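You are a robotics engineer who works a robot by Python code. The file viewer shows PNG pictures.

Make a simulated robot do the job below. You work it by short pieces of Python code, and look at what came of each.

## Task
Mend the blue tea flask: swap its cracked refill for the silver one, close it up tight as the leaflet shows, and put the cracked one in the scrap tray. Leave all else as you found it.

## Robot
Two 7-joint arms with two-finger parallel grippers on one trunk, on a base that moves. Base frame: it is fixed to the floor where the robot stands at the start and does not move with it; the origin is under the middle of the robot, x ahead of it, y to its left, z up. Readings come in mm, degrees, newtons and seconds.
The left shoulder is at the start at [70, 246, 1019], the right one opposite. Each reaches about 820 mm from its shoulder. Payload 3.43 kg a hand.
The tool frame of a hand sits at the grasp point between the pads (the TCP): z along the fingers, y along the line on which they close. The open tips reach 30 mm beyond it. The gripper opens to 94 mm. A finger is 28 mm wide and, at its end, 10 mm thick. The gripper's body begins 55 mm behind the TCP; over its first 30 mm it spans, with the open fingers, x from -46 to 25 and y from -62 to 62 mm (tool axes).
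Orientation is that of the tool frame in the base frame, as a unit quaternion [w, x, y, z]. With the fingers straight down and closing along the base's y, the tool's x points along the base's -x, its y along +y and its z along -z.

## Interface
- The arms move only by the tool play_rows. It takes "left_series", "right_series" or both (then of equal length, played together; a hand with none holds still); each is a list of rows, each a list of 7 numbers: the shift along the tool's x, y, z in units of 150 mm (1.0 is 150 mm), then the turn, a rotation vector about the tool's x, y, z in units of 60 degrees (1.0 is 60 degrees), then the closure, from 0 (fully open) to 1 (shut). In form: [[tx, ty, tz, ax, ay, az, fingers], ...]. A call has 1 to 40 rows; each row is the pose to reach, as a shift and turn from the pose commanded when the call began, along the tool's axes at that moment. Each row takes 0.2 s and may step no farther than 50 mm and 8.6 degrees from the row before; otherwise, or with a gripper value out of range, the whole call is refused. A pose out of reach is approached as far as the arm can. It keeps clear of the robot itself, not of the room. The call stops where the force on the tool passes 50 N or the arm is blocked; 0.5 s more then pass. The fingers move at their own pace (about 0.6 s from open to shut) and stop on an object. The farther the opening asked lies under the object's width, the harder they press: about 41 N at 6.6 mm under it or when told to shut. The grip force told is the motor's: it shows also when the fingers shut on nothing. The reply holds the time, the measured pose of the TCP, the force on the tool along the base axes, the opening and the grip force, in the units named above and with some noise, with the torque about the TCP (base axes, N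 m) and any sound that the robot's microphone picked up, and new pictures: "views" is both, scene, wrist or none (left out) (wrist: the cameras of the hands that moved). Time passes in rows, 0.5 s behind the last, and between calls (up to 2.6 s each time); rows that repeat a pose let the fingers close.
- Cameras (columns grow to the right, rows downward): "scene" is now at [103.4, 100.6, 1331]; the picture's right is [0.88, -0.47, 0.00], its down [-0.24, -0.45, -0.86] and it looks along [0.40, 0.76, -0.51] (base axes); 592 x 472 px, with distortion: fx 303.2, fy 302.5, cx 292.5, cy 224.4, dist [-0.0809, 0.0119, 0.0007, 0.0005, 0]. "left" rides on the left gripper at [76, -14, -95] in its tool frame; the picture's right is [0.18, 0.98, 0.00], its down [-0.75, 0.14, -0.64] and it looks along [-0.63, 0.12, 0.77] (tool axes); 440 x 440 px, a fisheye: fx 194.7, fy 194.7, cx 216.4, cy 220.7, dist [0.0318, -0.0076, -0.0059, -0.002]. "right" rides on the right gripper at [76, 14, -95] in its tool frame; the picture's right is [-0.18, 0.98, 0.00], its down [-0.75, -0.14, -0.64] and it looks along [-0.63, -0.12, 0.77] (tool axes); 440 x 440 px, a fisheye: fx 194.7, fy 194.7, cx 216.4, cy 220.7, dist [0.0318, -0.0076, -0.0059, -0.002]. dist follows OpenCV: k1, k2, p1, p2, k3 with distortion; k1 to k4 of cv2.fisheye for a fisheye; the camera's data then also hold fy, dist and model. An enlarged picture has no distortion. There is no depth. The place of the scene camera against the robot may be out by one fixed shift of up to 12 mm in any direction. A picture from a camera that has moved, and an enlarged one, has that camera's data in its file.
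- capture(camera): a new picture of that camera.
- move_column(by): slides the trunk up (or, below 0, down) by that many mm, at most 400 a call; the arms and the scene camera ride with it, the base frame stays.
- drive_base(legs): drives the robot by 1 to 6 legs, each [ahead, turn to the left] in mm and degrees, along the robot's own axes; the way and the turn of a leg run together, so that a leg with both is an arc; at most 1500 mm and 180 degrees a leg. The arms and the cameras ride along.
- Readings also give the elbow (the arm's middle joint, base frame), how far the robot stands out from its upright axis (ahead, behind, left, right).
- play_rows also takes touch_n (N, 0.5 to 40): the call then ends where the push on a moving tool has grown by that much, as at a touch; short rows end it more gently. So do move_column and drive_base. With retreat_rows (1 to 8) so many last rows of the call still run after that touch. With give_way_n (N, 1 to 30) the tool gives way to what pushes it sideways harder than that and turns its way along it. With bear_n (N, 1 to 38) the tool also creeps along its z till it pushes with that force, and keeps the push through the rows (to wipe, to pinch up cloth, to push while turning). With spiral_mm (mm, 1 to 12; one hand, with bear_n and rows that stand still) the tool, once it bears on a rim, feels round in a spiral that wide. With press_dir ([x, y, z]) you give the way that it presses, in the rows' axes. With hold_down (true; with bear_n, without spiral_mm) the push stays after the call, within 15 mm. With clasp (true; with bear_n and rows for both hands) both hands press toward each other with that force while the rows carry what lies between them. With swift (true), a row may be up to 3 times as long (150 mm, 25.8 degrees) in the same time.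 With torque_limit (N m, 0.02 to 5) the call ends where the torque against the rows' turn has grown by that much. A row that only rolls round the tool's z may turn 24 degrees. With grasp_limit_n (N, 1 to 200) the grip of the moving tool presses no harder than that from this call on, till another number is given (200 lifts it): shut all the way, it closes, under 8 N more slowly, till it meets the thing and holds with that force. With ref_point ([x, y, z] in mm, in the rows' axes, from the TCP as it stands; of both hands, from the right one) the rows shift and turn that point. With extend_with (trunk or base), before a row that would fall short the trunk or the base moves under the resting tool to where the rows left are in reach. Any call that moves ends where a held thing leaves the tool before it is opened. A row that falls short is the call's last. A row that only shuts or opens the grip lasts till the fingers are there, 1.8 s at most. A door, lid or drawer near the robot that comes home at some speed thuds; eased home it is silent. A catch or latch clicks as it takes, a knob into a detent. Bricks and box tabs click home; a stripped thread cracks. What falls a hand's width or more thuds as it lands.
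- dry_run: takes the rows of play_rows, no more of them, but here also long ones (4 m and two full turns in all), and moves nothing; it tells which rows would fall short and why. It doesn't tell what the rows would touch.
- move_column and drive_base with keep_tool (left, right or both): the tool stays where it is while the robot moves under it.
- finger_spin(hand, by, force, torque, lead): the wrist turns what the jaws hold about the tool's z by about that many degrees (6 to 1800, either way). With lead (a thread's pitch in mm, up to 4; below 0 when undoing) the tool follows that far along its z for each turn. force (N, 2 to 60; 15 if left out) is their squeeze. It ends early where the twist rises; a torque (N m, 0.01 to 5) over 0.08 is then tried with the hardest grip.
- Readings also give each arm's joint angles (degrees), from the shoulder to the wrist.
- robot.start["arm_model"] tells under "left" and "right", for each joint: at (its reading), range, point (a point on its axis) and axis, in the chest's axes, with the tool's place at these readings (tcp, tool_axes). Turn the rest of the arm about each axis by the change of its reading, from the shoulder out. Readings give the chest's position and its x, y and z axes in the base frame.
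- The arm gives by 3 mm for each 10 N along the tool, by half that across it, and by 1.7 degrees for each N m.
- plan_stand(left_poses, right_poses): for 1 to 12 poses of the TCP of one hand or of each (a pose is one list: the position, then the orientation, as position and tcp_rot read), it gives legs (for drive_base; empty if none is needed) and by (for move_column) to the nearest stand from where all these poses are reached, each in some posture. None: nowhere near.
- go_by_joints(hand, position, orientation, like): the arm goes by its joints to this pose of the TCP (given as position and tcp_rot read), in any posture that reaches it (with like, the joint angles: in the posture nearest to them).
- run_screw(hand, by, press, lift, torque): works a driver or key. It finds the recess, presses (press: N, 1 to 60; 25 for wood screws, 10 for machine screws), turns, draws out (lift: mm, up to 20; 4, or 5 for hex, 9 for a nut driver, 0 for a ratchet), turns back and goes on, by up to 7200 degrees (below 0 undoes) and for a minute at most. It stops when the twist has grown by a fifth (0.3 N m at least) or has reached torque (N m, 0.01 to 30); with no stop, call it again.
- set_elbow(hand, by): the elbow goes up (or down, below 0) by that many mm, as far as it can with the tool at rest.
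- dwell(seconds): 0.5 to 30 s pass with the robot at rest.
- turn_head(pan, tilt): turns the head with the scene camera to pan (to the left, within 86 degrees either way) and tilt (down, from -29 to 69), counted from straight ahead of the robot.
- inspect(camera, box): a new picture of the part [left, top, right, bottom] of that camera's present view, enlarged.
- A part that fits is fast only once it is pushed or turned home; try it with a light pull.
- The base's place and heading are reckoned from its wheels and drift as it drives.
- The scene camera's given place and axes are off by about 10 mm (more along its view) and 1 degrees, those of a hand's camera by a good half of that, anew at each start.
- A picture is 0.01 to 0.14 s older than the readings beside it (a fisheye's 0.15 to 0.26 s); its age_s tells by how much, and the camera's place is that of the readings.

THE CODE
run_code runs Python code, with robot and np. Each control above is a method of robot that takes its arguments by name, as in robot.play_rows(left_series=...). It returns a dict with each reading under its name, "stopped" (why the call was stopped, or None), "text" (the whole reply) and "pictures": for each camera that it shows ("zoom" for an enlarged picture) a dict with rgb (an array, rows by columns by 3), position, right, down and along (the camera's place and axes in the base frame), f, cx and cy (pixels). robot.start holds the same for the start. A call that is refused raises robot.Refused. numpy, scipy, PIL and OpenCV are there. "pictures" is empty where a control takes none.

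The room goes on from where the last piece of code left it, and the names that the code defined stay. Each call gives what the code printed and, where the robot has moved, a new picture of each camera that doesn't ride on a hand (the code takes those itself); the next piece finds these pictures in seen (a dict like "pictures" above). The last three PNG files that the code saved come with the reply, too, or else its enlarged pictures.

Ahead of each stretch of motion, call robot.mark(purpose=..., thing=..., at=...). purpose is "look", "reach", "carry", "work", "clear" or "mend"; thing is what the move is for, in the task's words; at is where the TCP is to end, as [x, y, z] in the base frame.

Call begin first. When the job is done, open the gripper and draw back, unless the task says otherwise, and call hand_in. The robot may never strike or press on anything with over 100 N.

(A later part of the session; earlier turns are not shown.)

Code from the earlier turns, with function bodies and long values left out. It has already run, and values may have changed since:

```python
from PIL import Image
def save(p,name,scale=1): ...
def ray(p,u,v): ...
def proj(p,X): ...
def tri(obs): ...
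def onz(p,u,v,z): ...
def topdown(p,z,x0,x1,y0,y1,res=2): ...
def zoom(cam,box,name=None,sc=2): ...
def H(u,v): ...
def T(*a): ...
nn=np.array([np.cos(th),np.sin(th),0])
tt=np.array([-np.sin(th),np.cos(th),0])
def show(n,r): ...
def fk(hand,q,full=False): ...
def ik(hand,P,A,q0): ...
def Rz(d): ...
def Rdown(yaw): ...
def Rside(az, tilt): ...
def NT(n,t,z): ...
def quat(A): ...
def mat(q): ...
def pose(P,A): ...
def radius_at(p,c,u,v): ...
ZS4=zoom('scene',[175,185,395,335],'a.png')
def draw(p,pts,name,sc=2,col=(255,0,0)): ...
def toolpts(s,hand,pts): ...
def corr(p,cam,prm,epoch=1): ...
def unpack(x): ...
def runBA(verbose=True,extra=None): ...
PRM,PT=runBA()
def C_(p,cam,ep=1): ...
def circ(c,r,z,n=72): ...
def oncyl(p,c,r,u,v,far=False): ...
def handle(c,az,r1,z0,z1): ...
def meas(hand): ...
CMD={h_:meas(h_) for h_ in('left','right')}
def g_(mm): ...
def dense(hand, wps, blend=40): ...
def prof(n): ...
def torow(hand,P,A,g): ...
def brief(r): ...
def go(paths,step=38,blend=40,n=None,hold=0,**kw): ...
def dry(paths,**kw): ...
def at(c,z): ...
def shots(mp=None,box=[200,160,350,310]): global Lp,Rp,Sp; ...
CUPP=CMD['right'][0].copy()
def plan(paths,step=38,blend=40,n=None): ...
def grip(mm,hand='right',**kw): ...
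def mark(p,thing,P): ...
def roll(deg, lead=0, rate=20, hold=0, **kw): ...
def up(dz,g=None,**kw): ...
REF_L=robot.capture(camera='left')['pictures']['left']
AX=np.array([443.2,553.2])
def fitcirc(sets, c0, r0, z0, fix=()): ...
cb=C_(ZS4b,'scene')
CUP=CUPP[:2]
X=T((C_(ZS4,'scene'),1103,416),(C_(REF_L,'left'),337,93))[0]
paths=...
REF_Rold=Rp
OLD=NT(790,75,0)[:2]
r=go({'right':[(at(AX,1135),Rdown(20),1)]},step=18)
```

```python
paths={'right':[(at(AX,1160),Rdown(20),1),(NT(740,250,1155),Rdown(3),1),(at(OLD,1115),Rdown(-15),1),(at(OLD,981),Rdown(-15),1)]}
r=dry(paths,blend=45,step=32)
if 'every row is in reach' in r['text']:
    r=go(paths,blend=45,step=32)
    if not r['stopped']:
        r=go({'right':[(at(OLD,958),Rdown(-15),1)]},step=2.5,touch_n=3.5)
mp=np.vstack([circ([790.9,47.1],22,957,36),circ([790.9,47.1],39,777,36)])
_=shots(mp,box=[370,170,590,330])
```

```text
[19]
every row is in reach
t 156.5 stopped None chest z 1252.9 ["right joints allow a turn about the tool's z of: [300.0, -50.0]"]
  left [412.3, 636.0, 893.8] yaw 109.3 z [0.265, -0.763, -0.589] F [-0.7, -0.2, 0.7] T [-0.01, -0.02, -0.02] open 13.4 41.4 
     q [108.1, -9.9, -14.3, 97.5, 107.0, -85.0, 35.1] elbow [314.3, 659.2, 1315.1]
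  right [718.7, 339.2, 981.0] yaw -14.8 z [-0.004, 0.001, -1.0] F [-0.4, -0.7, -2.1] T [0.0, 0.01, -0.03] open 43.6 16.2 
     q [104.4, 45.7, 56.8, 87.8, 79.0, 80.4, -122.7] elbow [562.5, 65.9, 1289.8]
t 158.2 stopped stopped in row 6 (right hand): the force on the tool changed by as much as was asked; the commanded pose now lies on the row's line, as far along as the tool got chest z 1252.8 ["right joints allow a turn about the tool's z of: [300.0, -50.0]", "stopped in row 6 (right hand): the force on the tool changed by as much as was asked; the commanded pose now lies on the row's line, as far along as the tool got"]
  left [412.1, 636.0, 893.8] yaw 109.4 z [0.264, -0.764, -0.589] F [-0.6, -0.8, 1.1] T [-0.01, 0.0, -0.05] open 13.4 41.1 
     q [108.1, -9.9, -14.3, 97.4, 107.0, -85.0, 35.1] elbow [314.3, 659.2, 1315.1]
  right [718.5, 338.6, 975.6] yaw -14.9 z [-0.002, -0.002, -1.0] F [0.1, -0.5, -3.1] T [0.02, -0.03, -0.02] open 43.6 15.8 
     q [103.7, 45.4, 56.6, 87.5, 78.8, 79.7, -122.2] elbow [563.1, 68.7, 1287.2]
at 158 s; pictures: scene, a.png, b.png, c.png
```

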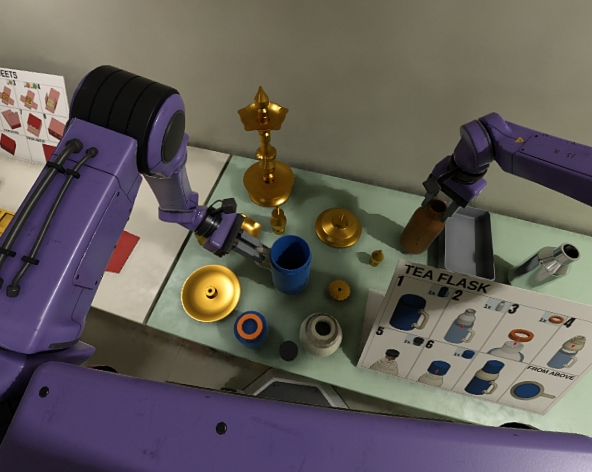

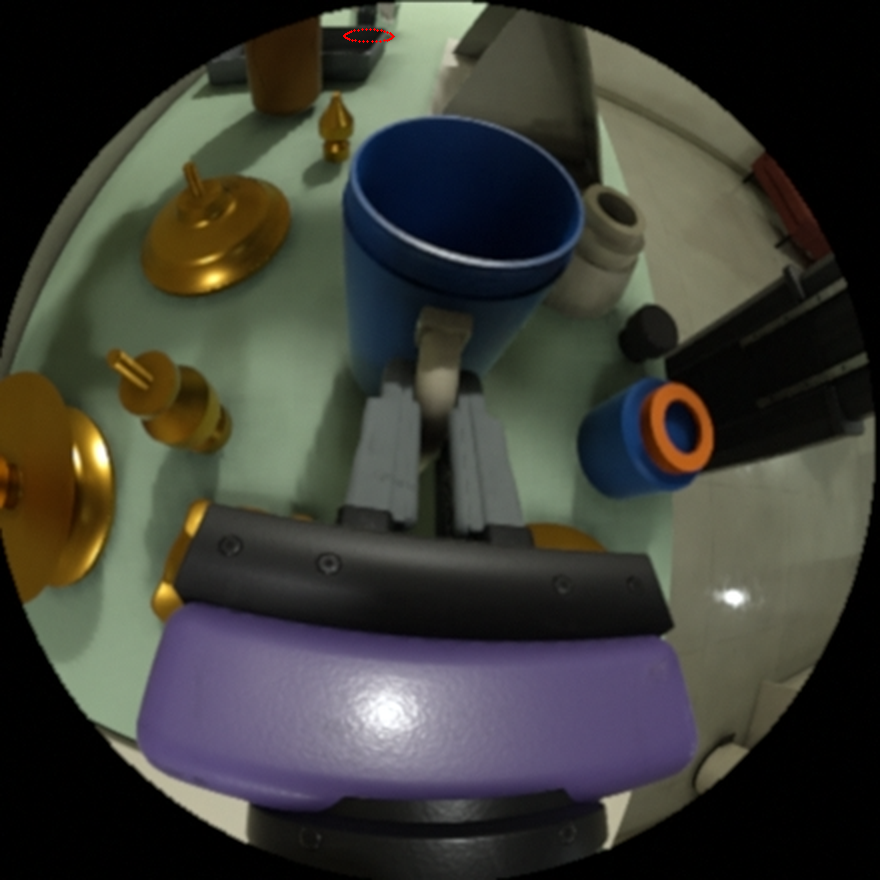

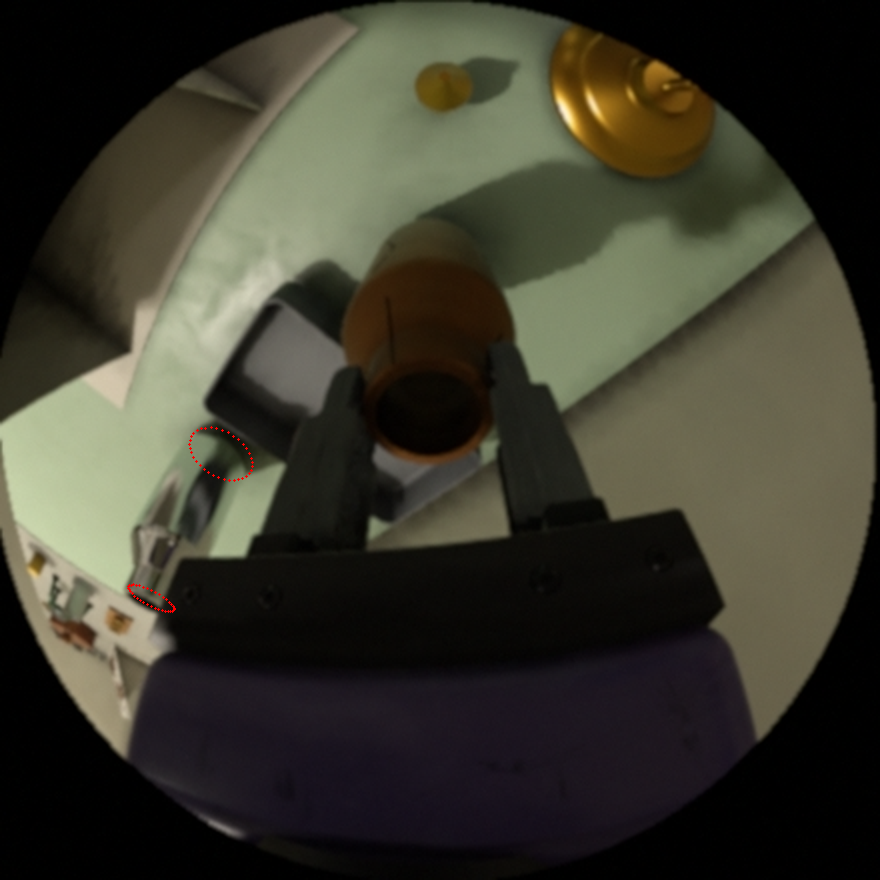

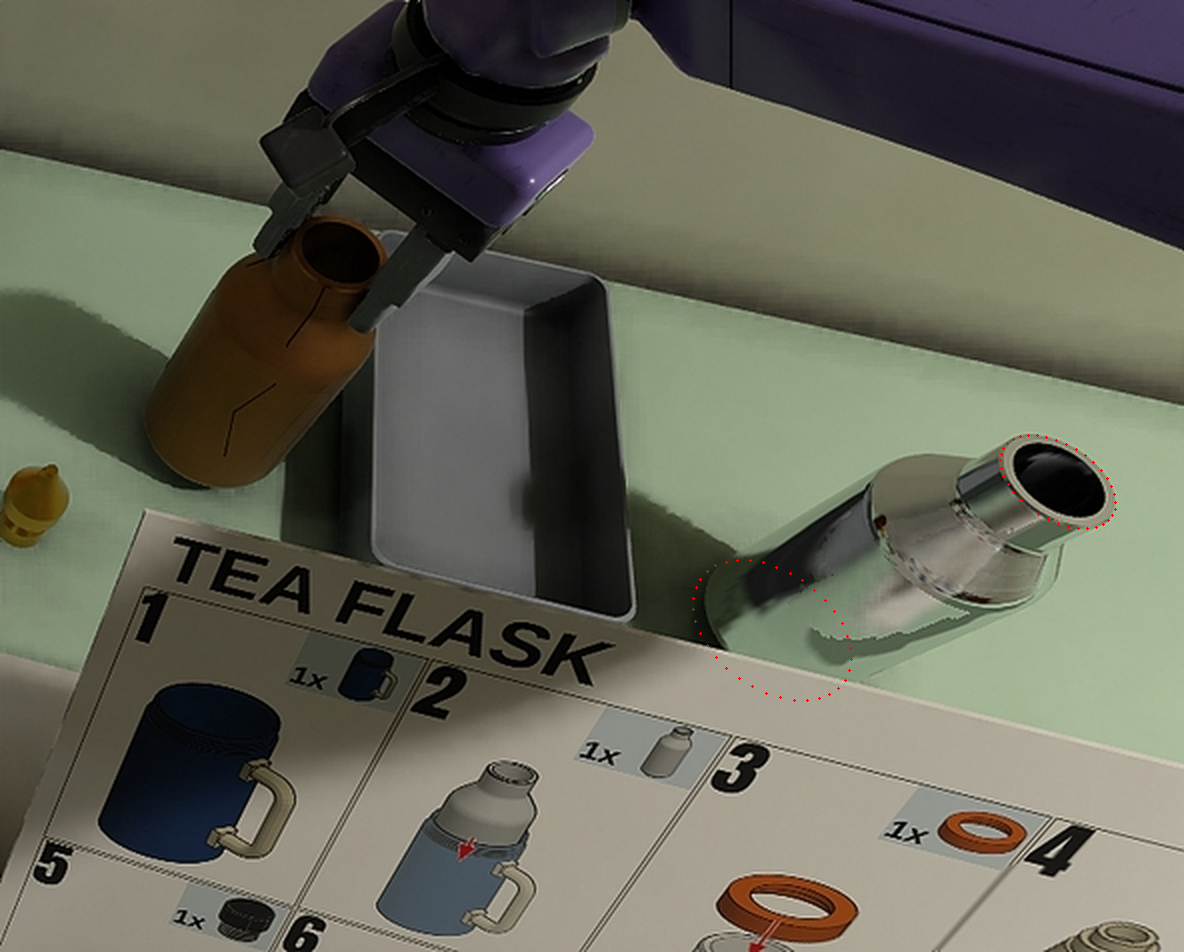

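```python
r=up(-1.5,n=1,hold=3)
if r['right_contact_force'][2]>-1.0:
    OLDP=meas('right')[0]
    mark('clear','cracked refill',at(OLD,1030))
    r=grip(62)
    NEW=fitcirc([(cb,[(981,420),(1104,455),(1020,385),(1065,487)])],PT['refill'],22,963,fix=(3,))[0][:2]; print(NEW)
    paths={'right':[(at(OLD,1050),Rdown(-15),g_(64)),(at(NEW,1060),Rdown(-35),g_(66)),(at(NEW,1015),Rdown(-35),g_(66))]}
    d=dry(paths,blend=30)
    if 'every row is in reach' in d['text']:
        mark('reach','silver refill',at(NEW,975))
        r=go(paths,blend=30,step=34)
        mp=np.vstack([circ(NEW,22,963,36),circ(NEW,39,777,36)])
        _=shots(mp,box=[370,170,590,330])
```

```text
t 159.1 stopped None chest z 1252.9 ["right joints allow a turn about the tool's z of: [300.0, -50.0]"]
  left [412.1, 635.9, 893.8] yaw 109.3 z [0.265, -0.763, -0.589] F [-0.4, 0.3, 1.3] T [0.02, -0.02, -0.01] open 13.4 41.1 
     q [108.0, -9.9, -14.3, 97.4, 107.0, -85.0, 35.1] elbow [314.3, 659.2, 1315.1]
  right [718.3, 338.5, 975.6] yaw -14.9 z [-0.0, -0.002, -1.0] F [-0.3, -0.4, 0.6] T [-0.02, -0.01, -0.02] open 43.6 16.4 
     q [103.6, 45.4, 56.6, 87.5, 78.8, 79.6, -122.2] elbow [563.1, 68.7, 1287.2]
t 159.7 stopped None chest z 1252.9 ["right joints allow a turn about the tool's z of: [300.0, -50.0]"]
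  left [412.1, 635.9, 893.8] yaw 109.3 z [0.265, -0.763, -0.589] F [-0.3, -0.4, 1.3] T [-0.01, 0.0, 0.02] open 13.4 41.0 
     q [108.0, -9.9, -14.3, 97.4, 107.0, -85.0, 35.1] elbow [314.3, 659.2, 1315.1]
  right [717.3, 338.6, 973.9] yaw -14.9 z [-0.0, -0.002, -1.0] F [0.5, -0.2, -0.2] T [0.01, -0.03, 0.01] open 61.7 0.2 
     q [103.5, 45.3, 56.6, 87.4, 78.8, 79.5, -122.2] elbow [563.5, 65.7, 1288.6]
[784.7  50.8]
[14]
every row is in reach
t 163.3 stopped None chest z 1252.9 ["right joints allow a turn about the tool's z of: [310.0, -30.0]"]
  left [412.1, 635.8, 893.8] yaw 109.3 z [0.265, -0.763, -0.589] F [-0.1, 0.2, -0.3] T [0.0, 0.02, 0.0] open 13.4 41.5 
     q [108.0, -9.9, -14.3, 97.4, 107.0, -85.0, 35.1] elbow [314.3, 659.2, 1315.1]
  right [784.4, 50.3, 1014.7] yaw -35.2 z [0.005, 0.003, -1.0] F [0.2, -1.0, 0.3] T [-0.01, -0.02, -0.02] open 64.9 0.1 
     q [123.8, 78.4, 42.3, 82.1, 71.6, 91.0, -143.4] elbow [480.3, -78.9, 1276.0]
at 163 s; pictures: scene, a.png, b.png, c.png
```

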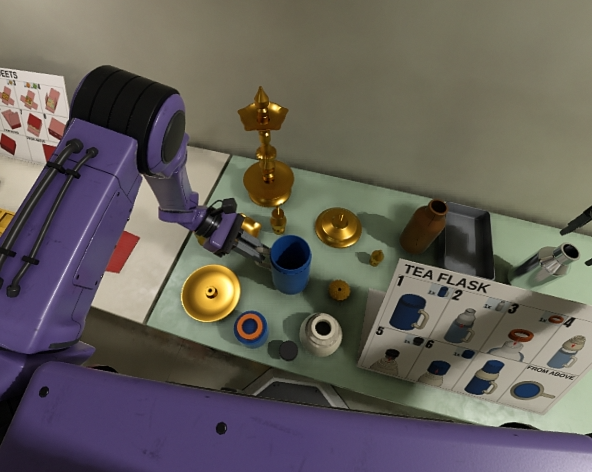

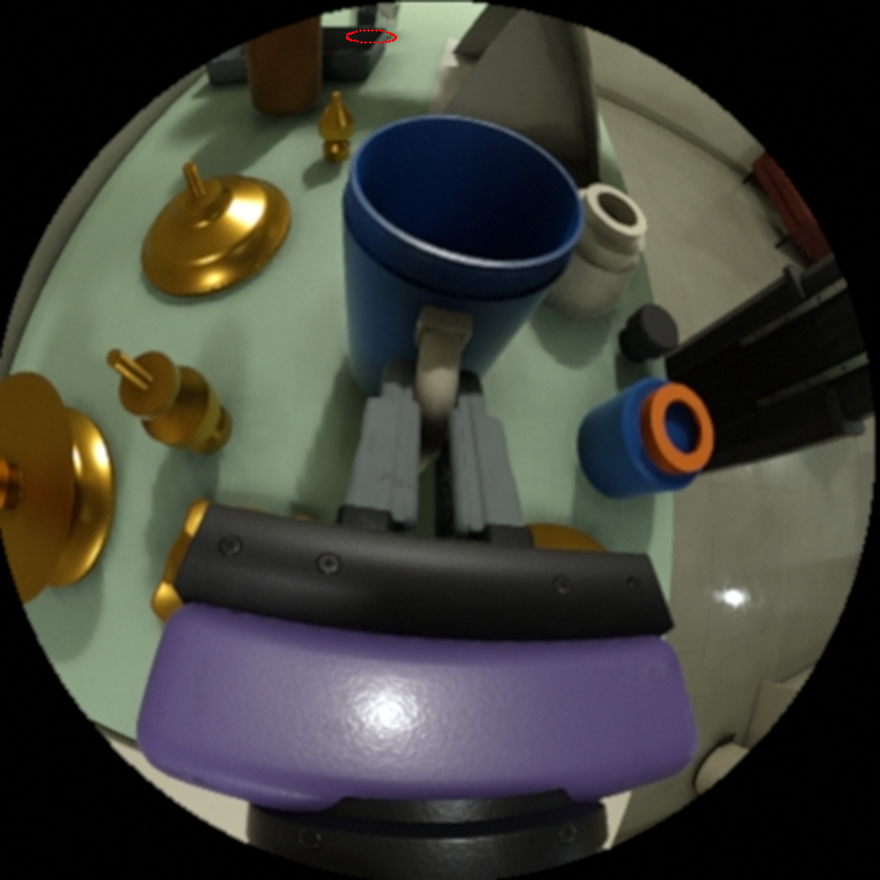

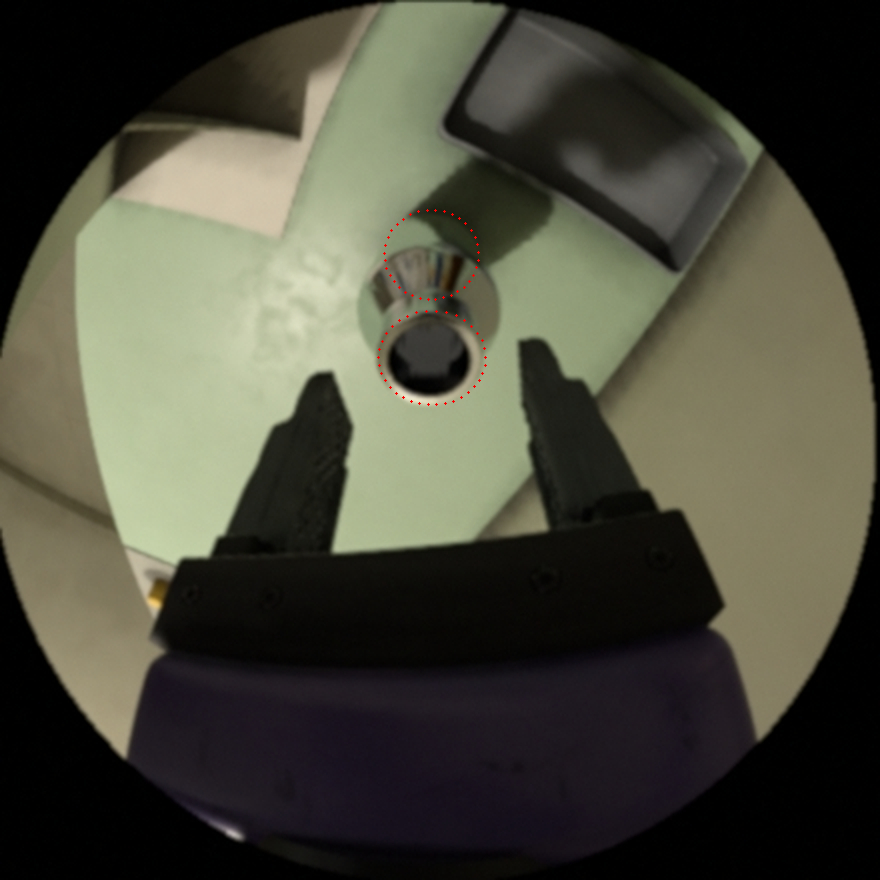

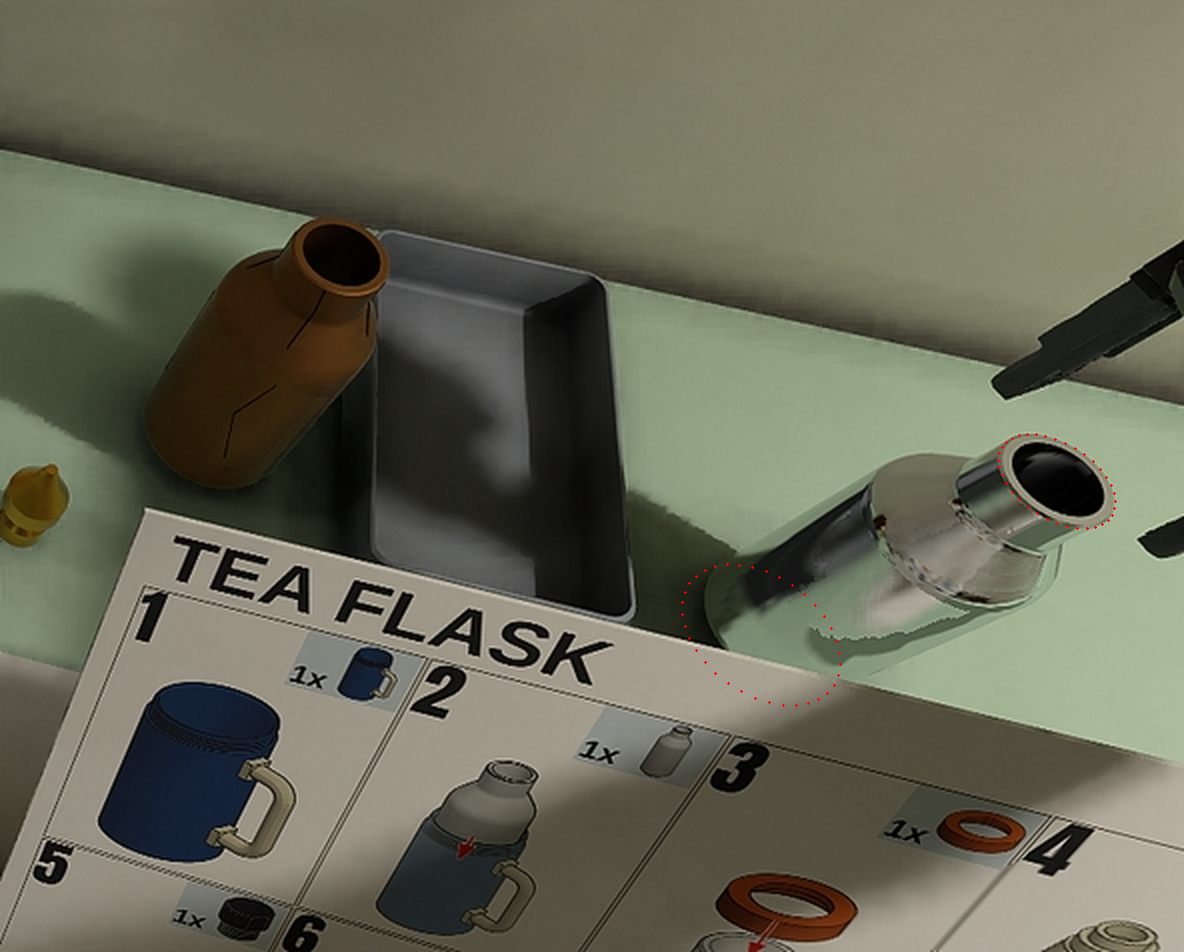

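```python
NEW=NEW-1.0*Rdown(-35)[:2,1]
r=go({'right':[(at(NEW,975),Rdown(-35),g_(58))]},step=16)
r=grip(0,grasp_limit_n=20)
_=shots(box=[470,190,590,310])
a=np.hstack([REF_Rold['rgb'][100:260,140:290],Rp['rgb'][100:260,140:290]]).astype(float); a=(255*(a/255)**0.6).astype(np.uint8)
Image.fromarray(a).resize((1200,640),Image.LANCZOS).save('a.png')
```

```text
t 164.5 stopped None chest z 1252.9 ["right joints allow a turn about the tool's z of: [310.0, -30.0]"]
  left [412.1, 635.8, 893.8] yaw 109.3 z [0.265, -0.763, -0.589] F [0.0, 0.4, 0.3] T [0.04, 0.03, 0.02] open 13.4 40.5 
     q [108.0, -9.9, -14.3, 97.4, 107.0, -85.0, 35.1] elbow [314.3, 659.2, 1315.1]
  right [783.4, 49.2, 973.5] yaw -35.2 z [0.007, 0.002, -1.0] F [-0.1, -0.9, 0.0] T [0.0, -0.01, 0.0] open 59.3 0.0 
     q [117.6, 76.6, 41.7, 80.3, 76.5, 82.8, -140.9] elbow [490.2, -74.0, 1274.8]
t 165.6 stopped None chest z 1252.8 ["right joints allow a turn about the tool's z of: [310.0, -30.0]"]
  left [412.1, 635.8, 893.8] yaw 109.3 z [0.265, -0.763, -0.589] F [0.0, -0.3, 1.2] T [0.0, 0.01, -0.02] open 13.4 41.3 
     q [108.1, -9.9, -14.3, 97.5, 107.0, -85.0, 35.1] elbow [314.3, 659.2, 1315.1]
  right [783.8, 48.8, 973.8] yaw -35.2 z [0.006, 0.005, -1.0] F [-0.1, 0.0, 0.0] T [0.03, 0.0, 0.02] open 43.6 17.9 
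     q [117.6, 76.7, 41.7, 80.2, 76.5, 82.9, -141.1] elbow [487.5, -73.5, 1270.9]
at 166 s; pictures: scene, b.png, c.png, a.png
```

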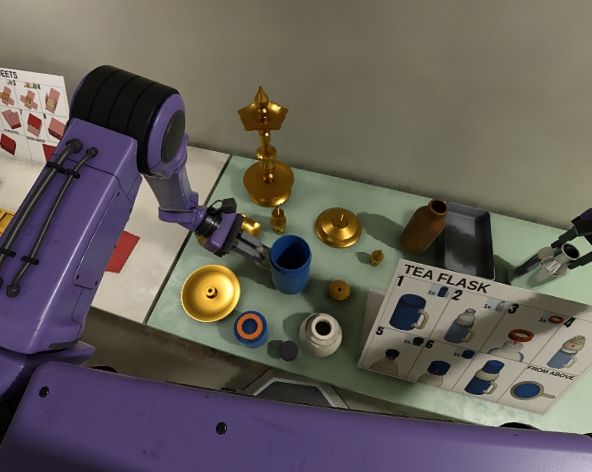

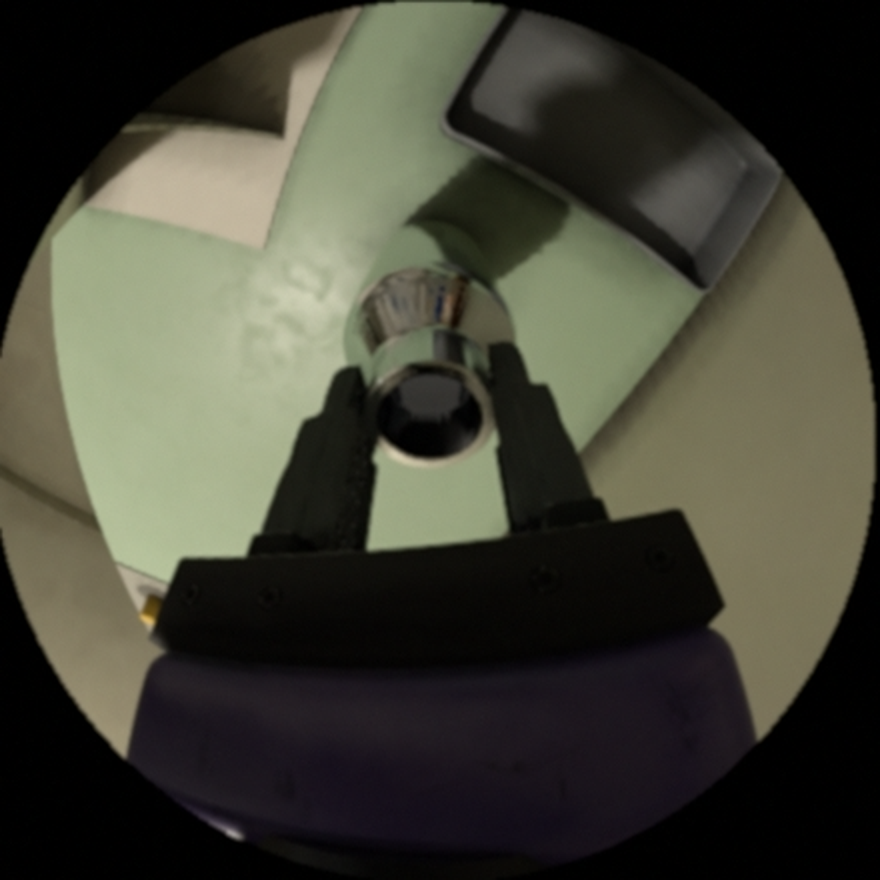

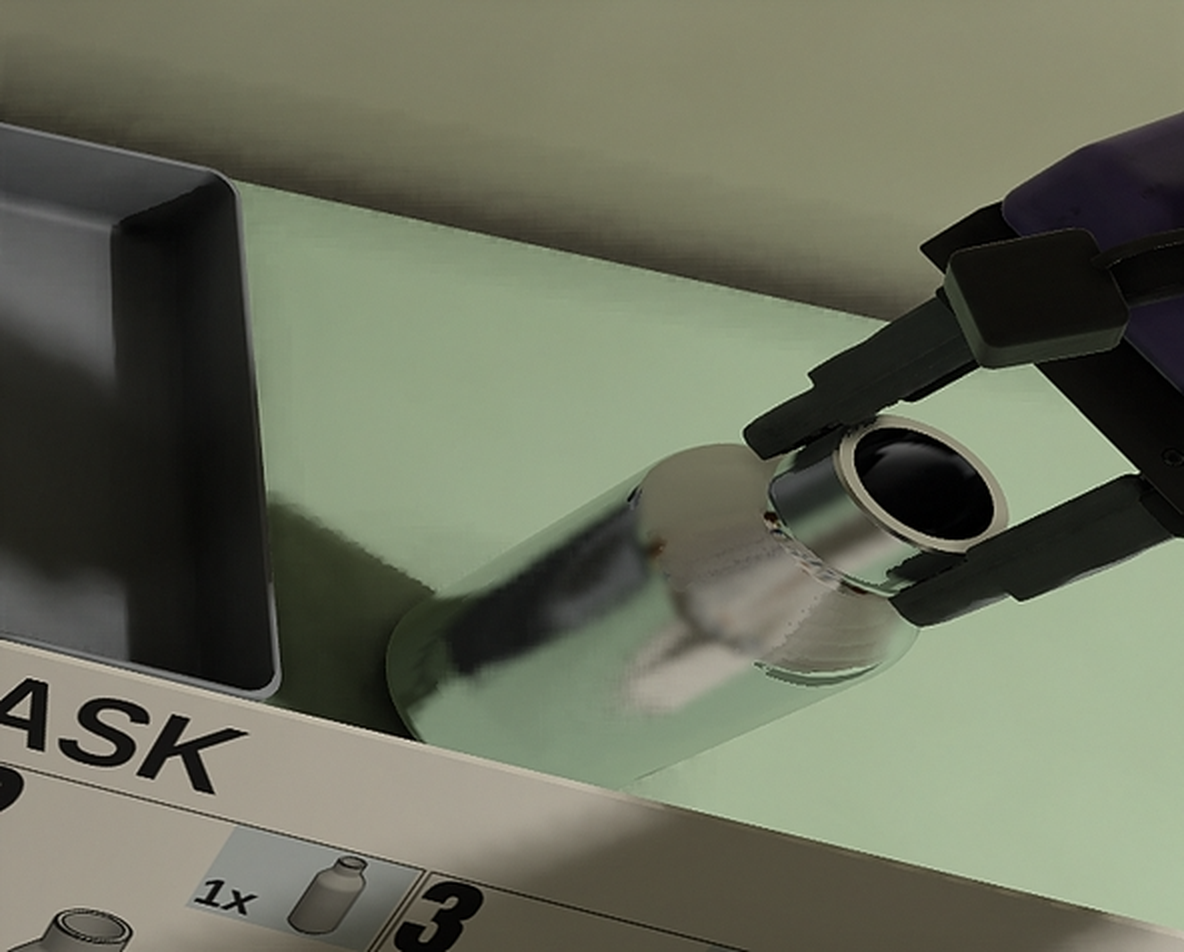

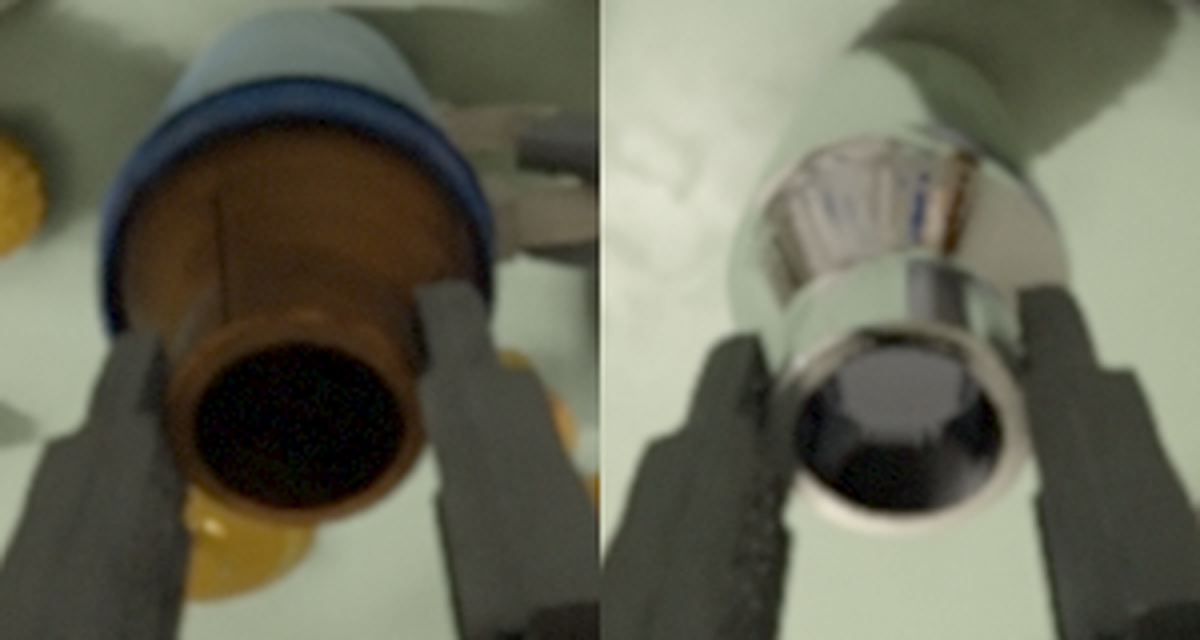

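```python
REF_tray=Rp
paths={'right':[(at(NEW,1090),Rdown(-35),1),(NT(745,-60,1215),Rdown(-20),1),(NT(725,220,1215),Rdown(10),1),(at(AX,1180),Rdown(20),1),(at(AX,1135),Rdown(20),1)]}
d=dry(paths,blend=45,step=34)
if 'every row is in reach' in d['text']:
    mark('carry','silver refill',at(AX,984))
    r=go(paths,blend=45,step=34)
mp=np.vstack([circ(AX,38.5,938,72),circ(AX,41,928,72)])
_=shots(mp,box=[230,180,350,300])
```

```text
[28]
every row is in reach
t 171.7 stopped None chest z 1253.0 ["right joints allow a turn about the tool's z of: [330.0, -50.0]"]
  left [412.2, 636.1, 893.8] yaw 109.4 z [0.268, -0.764, -0.587] F [-0.3, 0.5, 1.0] T [0.02, 0.03, -0.02] open 13.4 41.7 
     q [108.0, -9.9, -14.3, 97.4, 107.0, -85.0, 35.1] elbow [314.3, 659.2, 1315.1]
  right [441.9, 553.4, 1133.7] yaw 19.9 z [0.006, 0.001, -1.0] F [-0.9, 0.0, -2.7] T [0.0, -0.02, -0.02] open 43.6 18.0 
     q [114.8, 11.3, 77.5, 97.3, 83.9, 96.4, -119.2] elbow [526.6, 230.5, 1370.9]
at 172 s; pictures: scene, a.png, b.png, c.png
```

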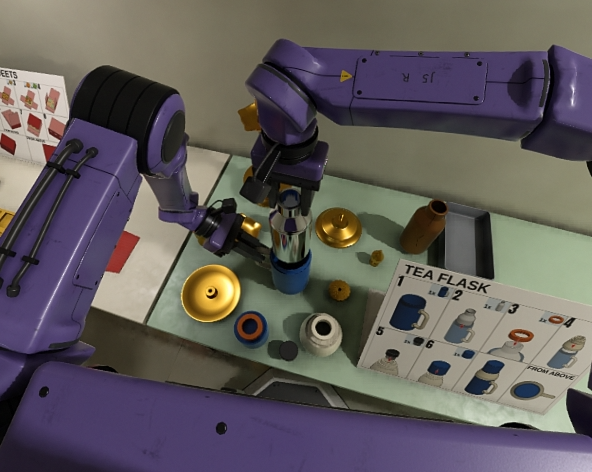

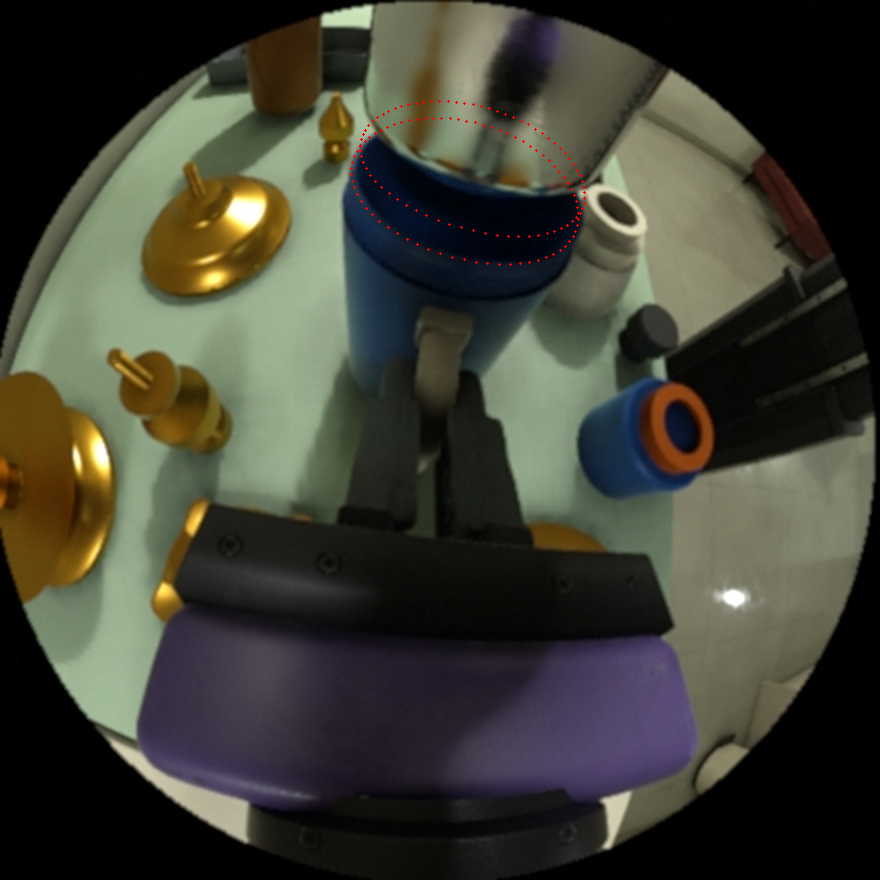

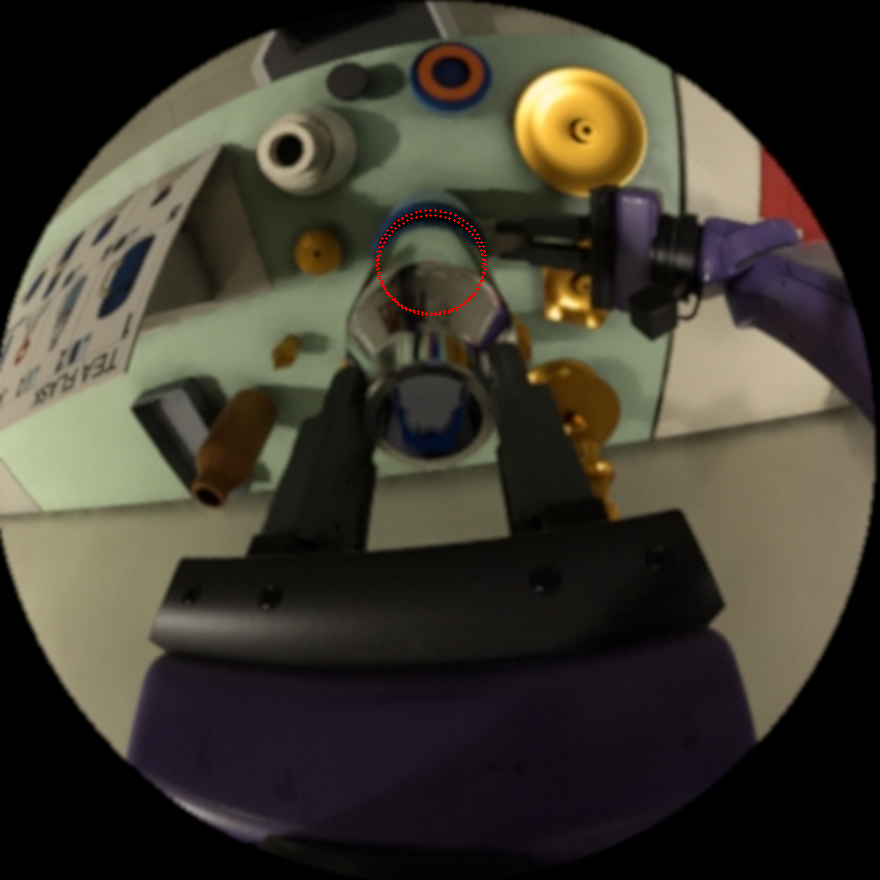

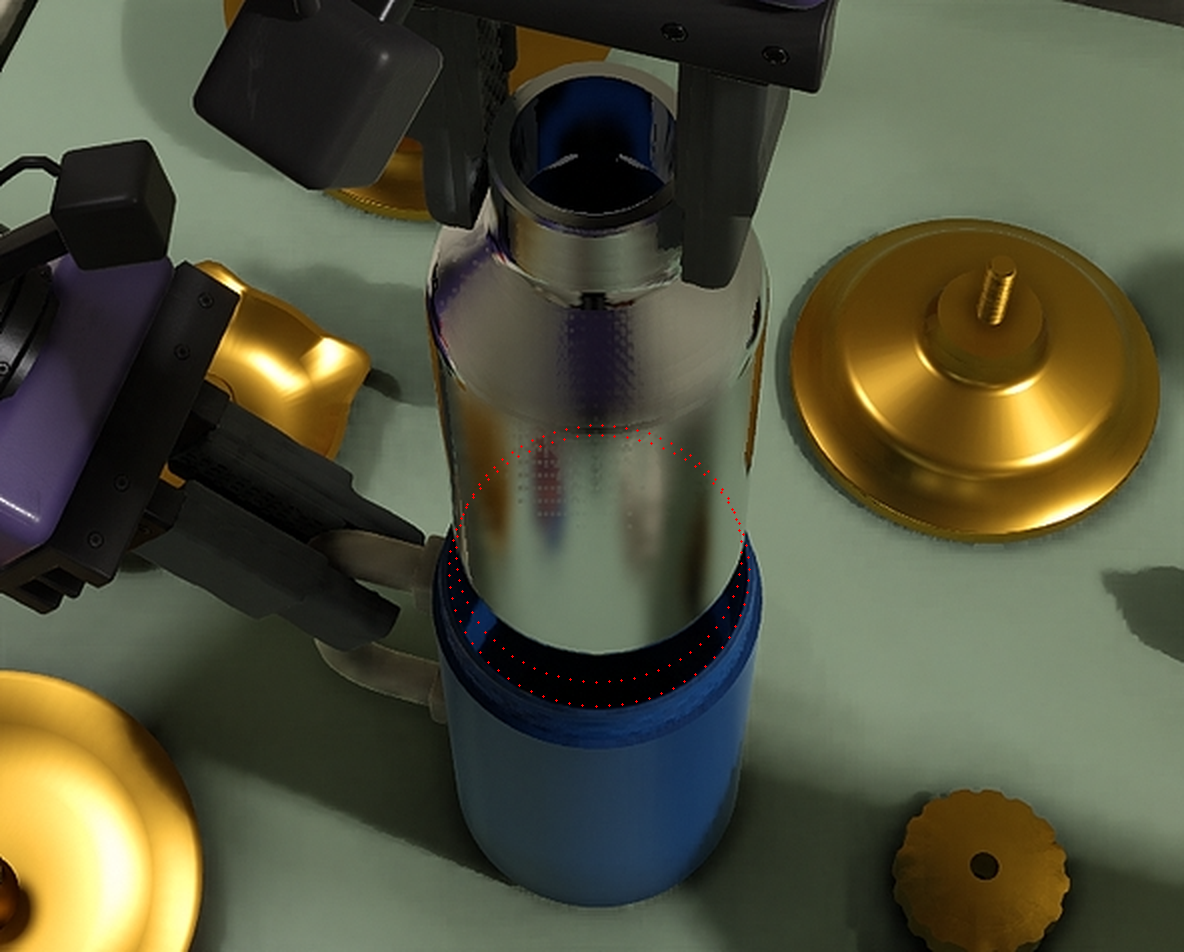

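```python
Lz=C_(zoom('left',[150,10,350,200]),'left'); save(Lz,'a.png',2)
Sz=C_(zoom('scene',[262,230,320,285]),'scene'); save(Sz,'b.png',2)
A3=at(AX,0)
print('refill',radius_at(Lp,A3,367,85),radius_at(Lp,A3,640,112),'body',radius_at(Lp,A3,346,270),radius_at(Lp,A3,520,330))
print('old',radius_at(Lp,A3,368,85),radius_at(Lp,A3,640,116))
```

```text
refill 37.616004058698984 -36.71204398925367 body 43.084276248386075 -46.024700434748326
old 37.33883033604073 -37.28359885531861
at 172 s; pictures: a.png, b.png
```

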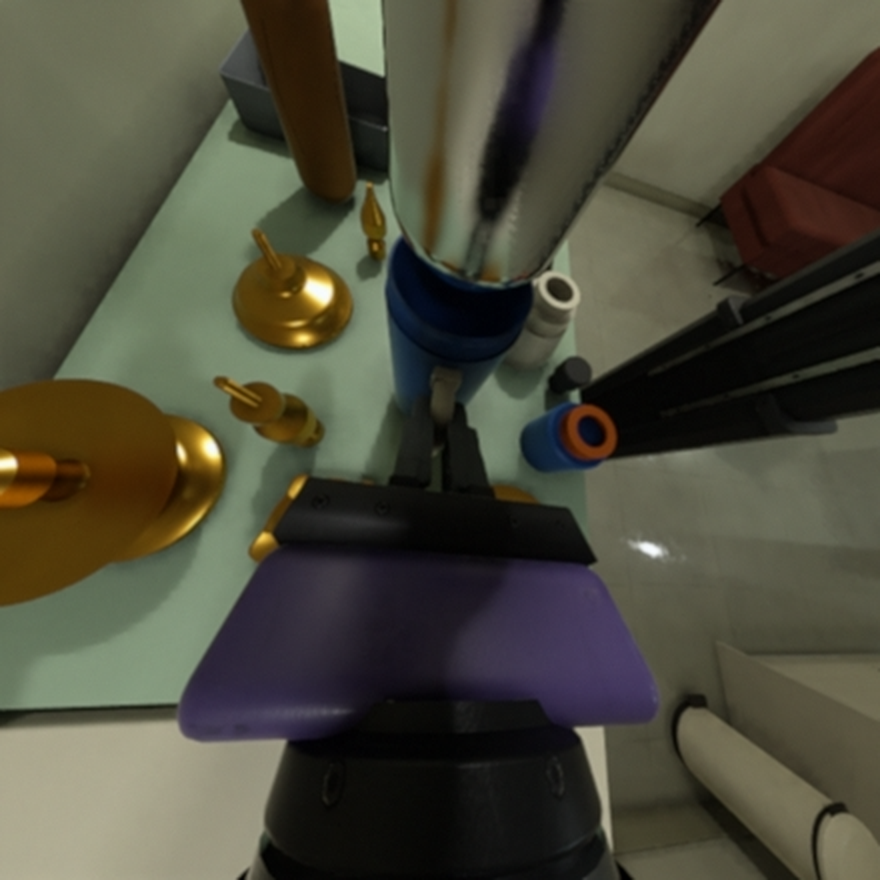

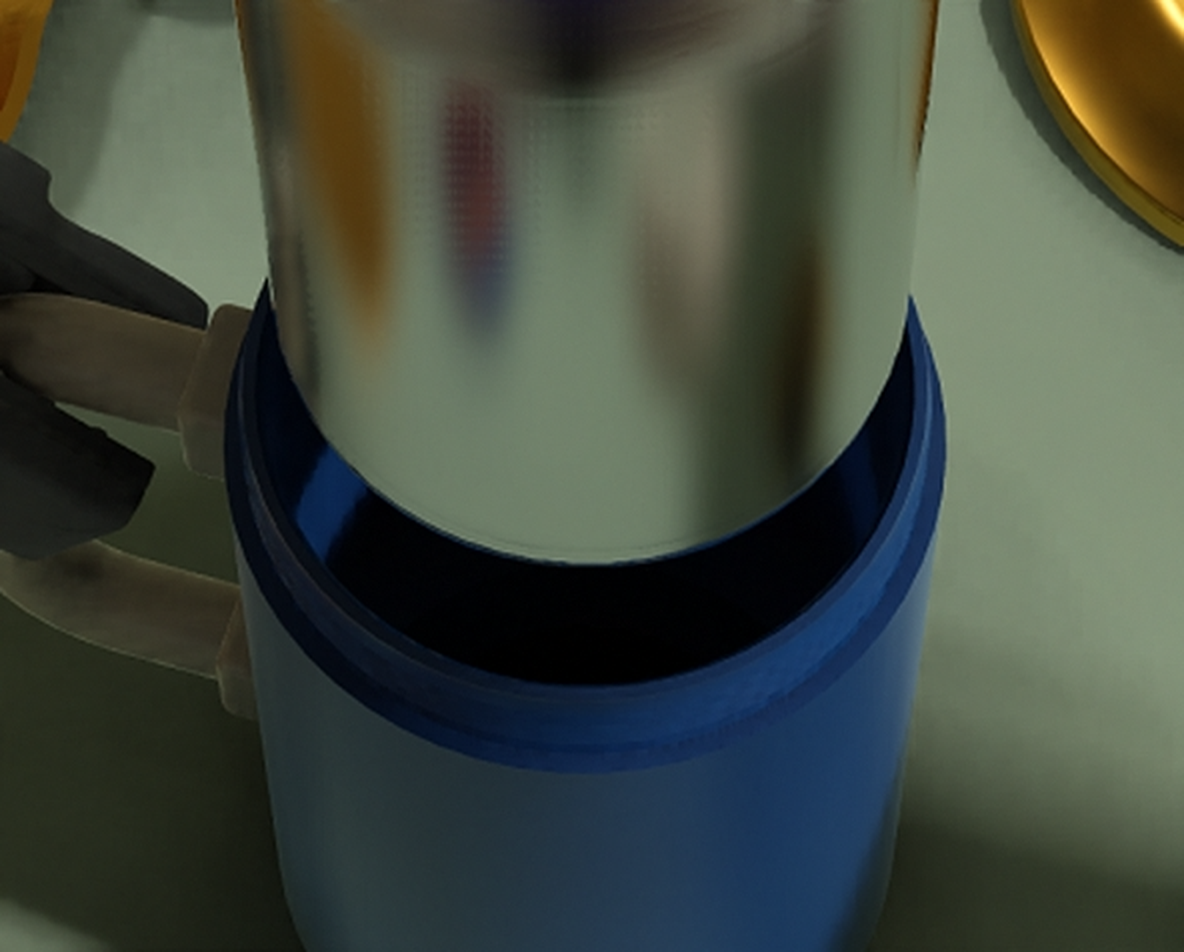

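```python
c_=AX+(0.5*tt-0.5*nn)[:2]
r=go({'right':[(at(c_,1120),Rdown(20),1),(at(AX,990),Rdown(20),1)]},step=8,touch_n=4,blend=5)
if not r['stopped']:
    r=go({'right':[(at(AX,975),Rdown(20),1)]},step=2.5,touch_n=4.5)
_=shots(box=[240,205,340,305])
```

```text
t 178.1 stopped None chest z 1253.0 ["right joints allow a turn about the tool's z of: [350.0, -60.0]"]
  left [412.3, 636.1, 893.8] yaw 109.5 z [0.269, -0.764, -0.586] F [-0.6, 0.7, 1.6] T [-0.04, 0.0, 0.06] open 13.4 40.8 
     q [108.0, -9.8, -14.3, 97.4, 107.1, -85.0, 35.1] elbow [314.3, 659.2, 1315.1]
  right [443.2, 553.4, 989.6] yaw 19.9 z [0.006, 0.001, -1.0] F [-0.5, 0.0, -1.8] T [-0.04, 0.06, 0.01] open 43.6 17.9 
     q [100.6, 8.3, 68.3, 97.0, 74.9, 81.8, -109.6] elbow [543.2, 253.7, 1295.6]
t 179.7 stopped stopped in row 5 (right hand): the force on the tool changed by as much as was asked; the commanded pose now lies on the row's line, as far along as the tool got chest z 1252.9 ["right joints allow a turn about the tool's z of: [350.0, -60.0]", "stopped in row 5 (right hand): the force on the tool changed by as much as was asked; the commanded pose now lies on the row's line, as far along as the tool got"]
  left [412.2, 636.2, 893.8] yaw 109.5 z [0.269, -0.764, -0.586] F [0.6, 0.4, 1.2] T [0.0, -0.02, 0.01] open 13.4 40.8 
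     q [108.0, -9.8, -14.3, 97.5, 107.1, -85.0, 35.1] elbow [314.3, 659.2, 1315.1]
  right [443.1, 552.5, 984.9] yaw 19.9 z [0.004, 0.003, -1.0] F [-0.7, 0.8, -1.9] T [0.01, 0.03, 0.0] open 43.6 17.8 
     q [100.1, 8.3, 68.0, 96.9, 74.6, 81.3, -109.4] elbow [542.0, 256.0, 1291.8]
at 180 s; pictures: scene, a.png, b.png, c.png
```

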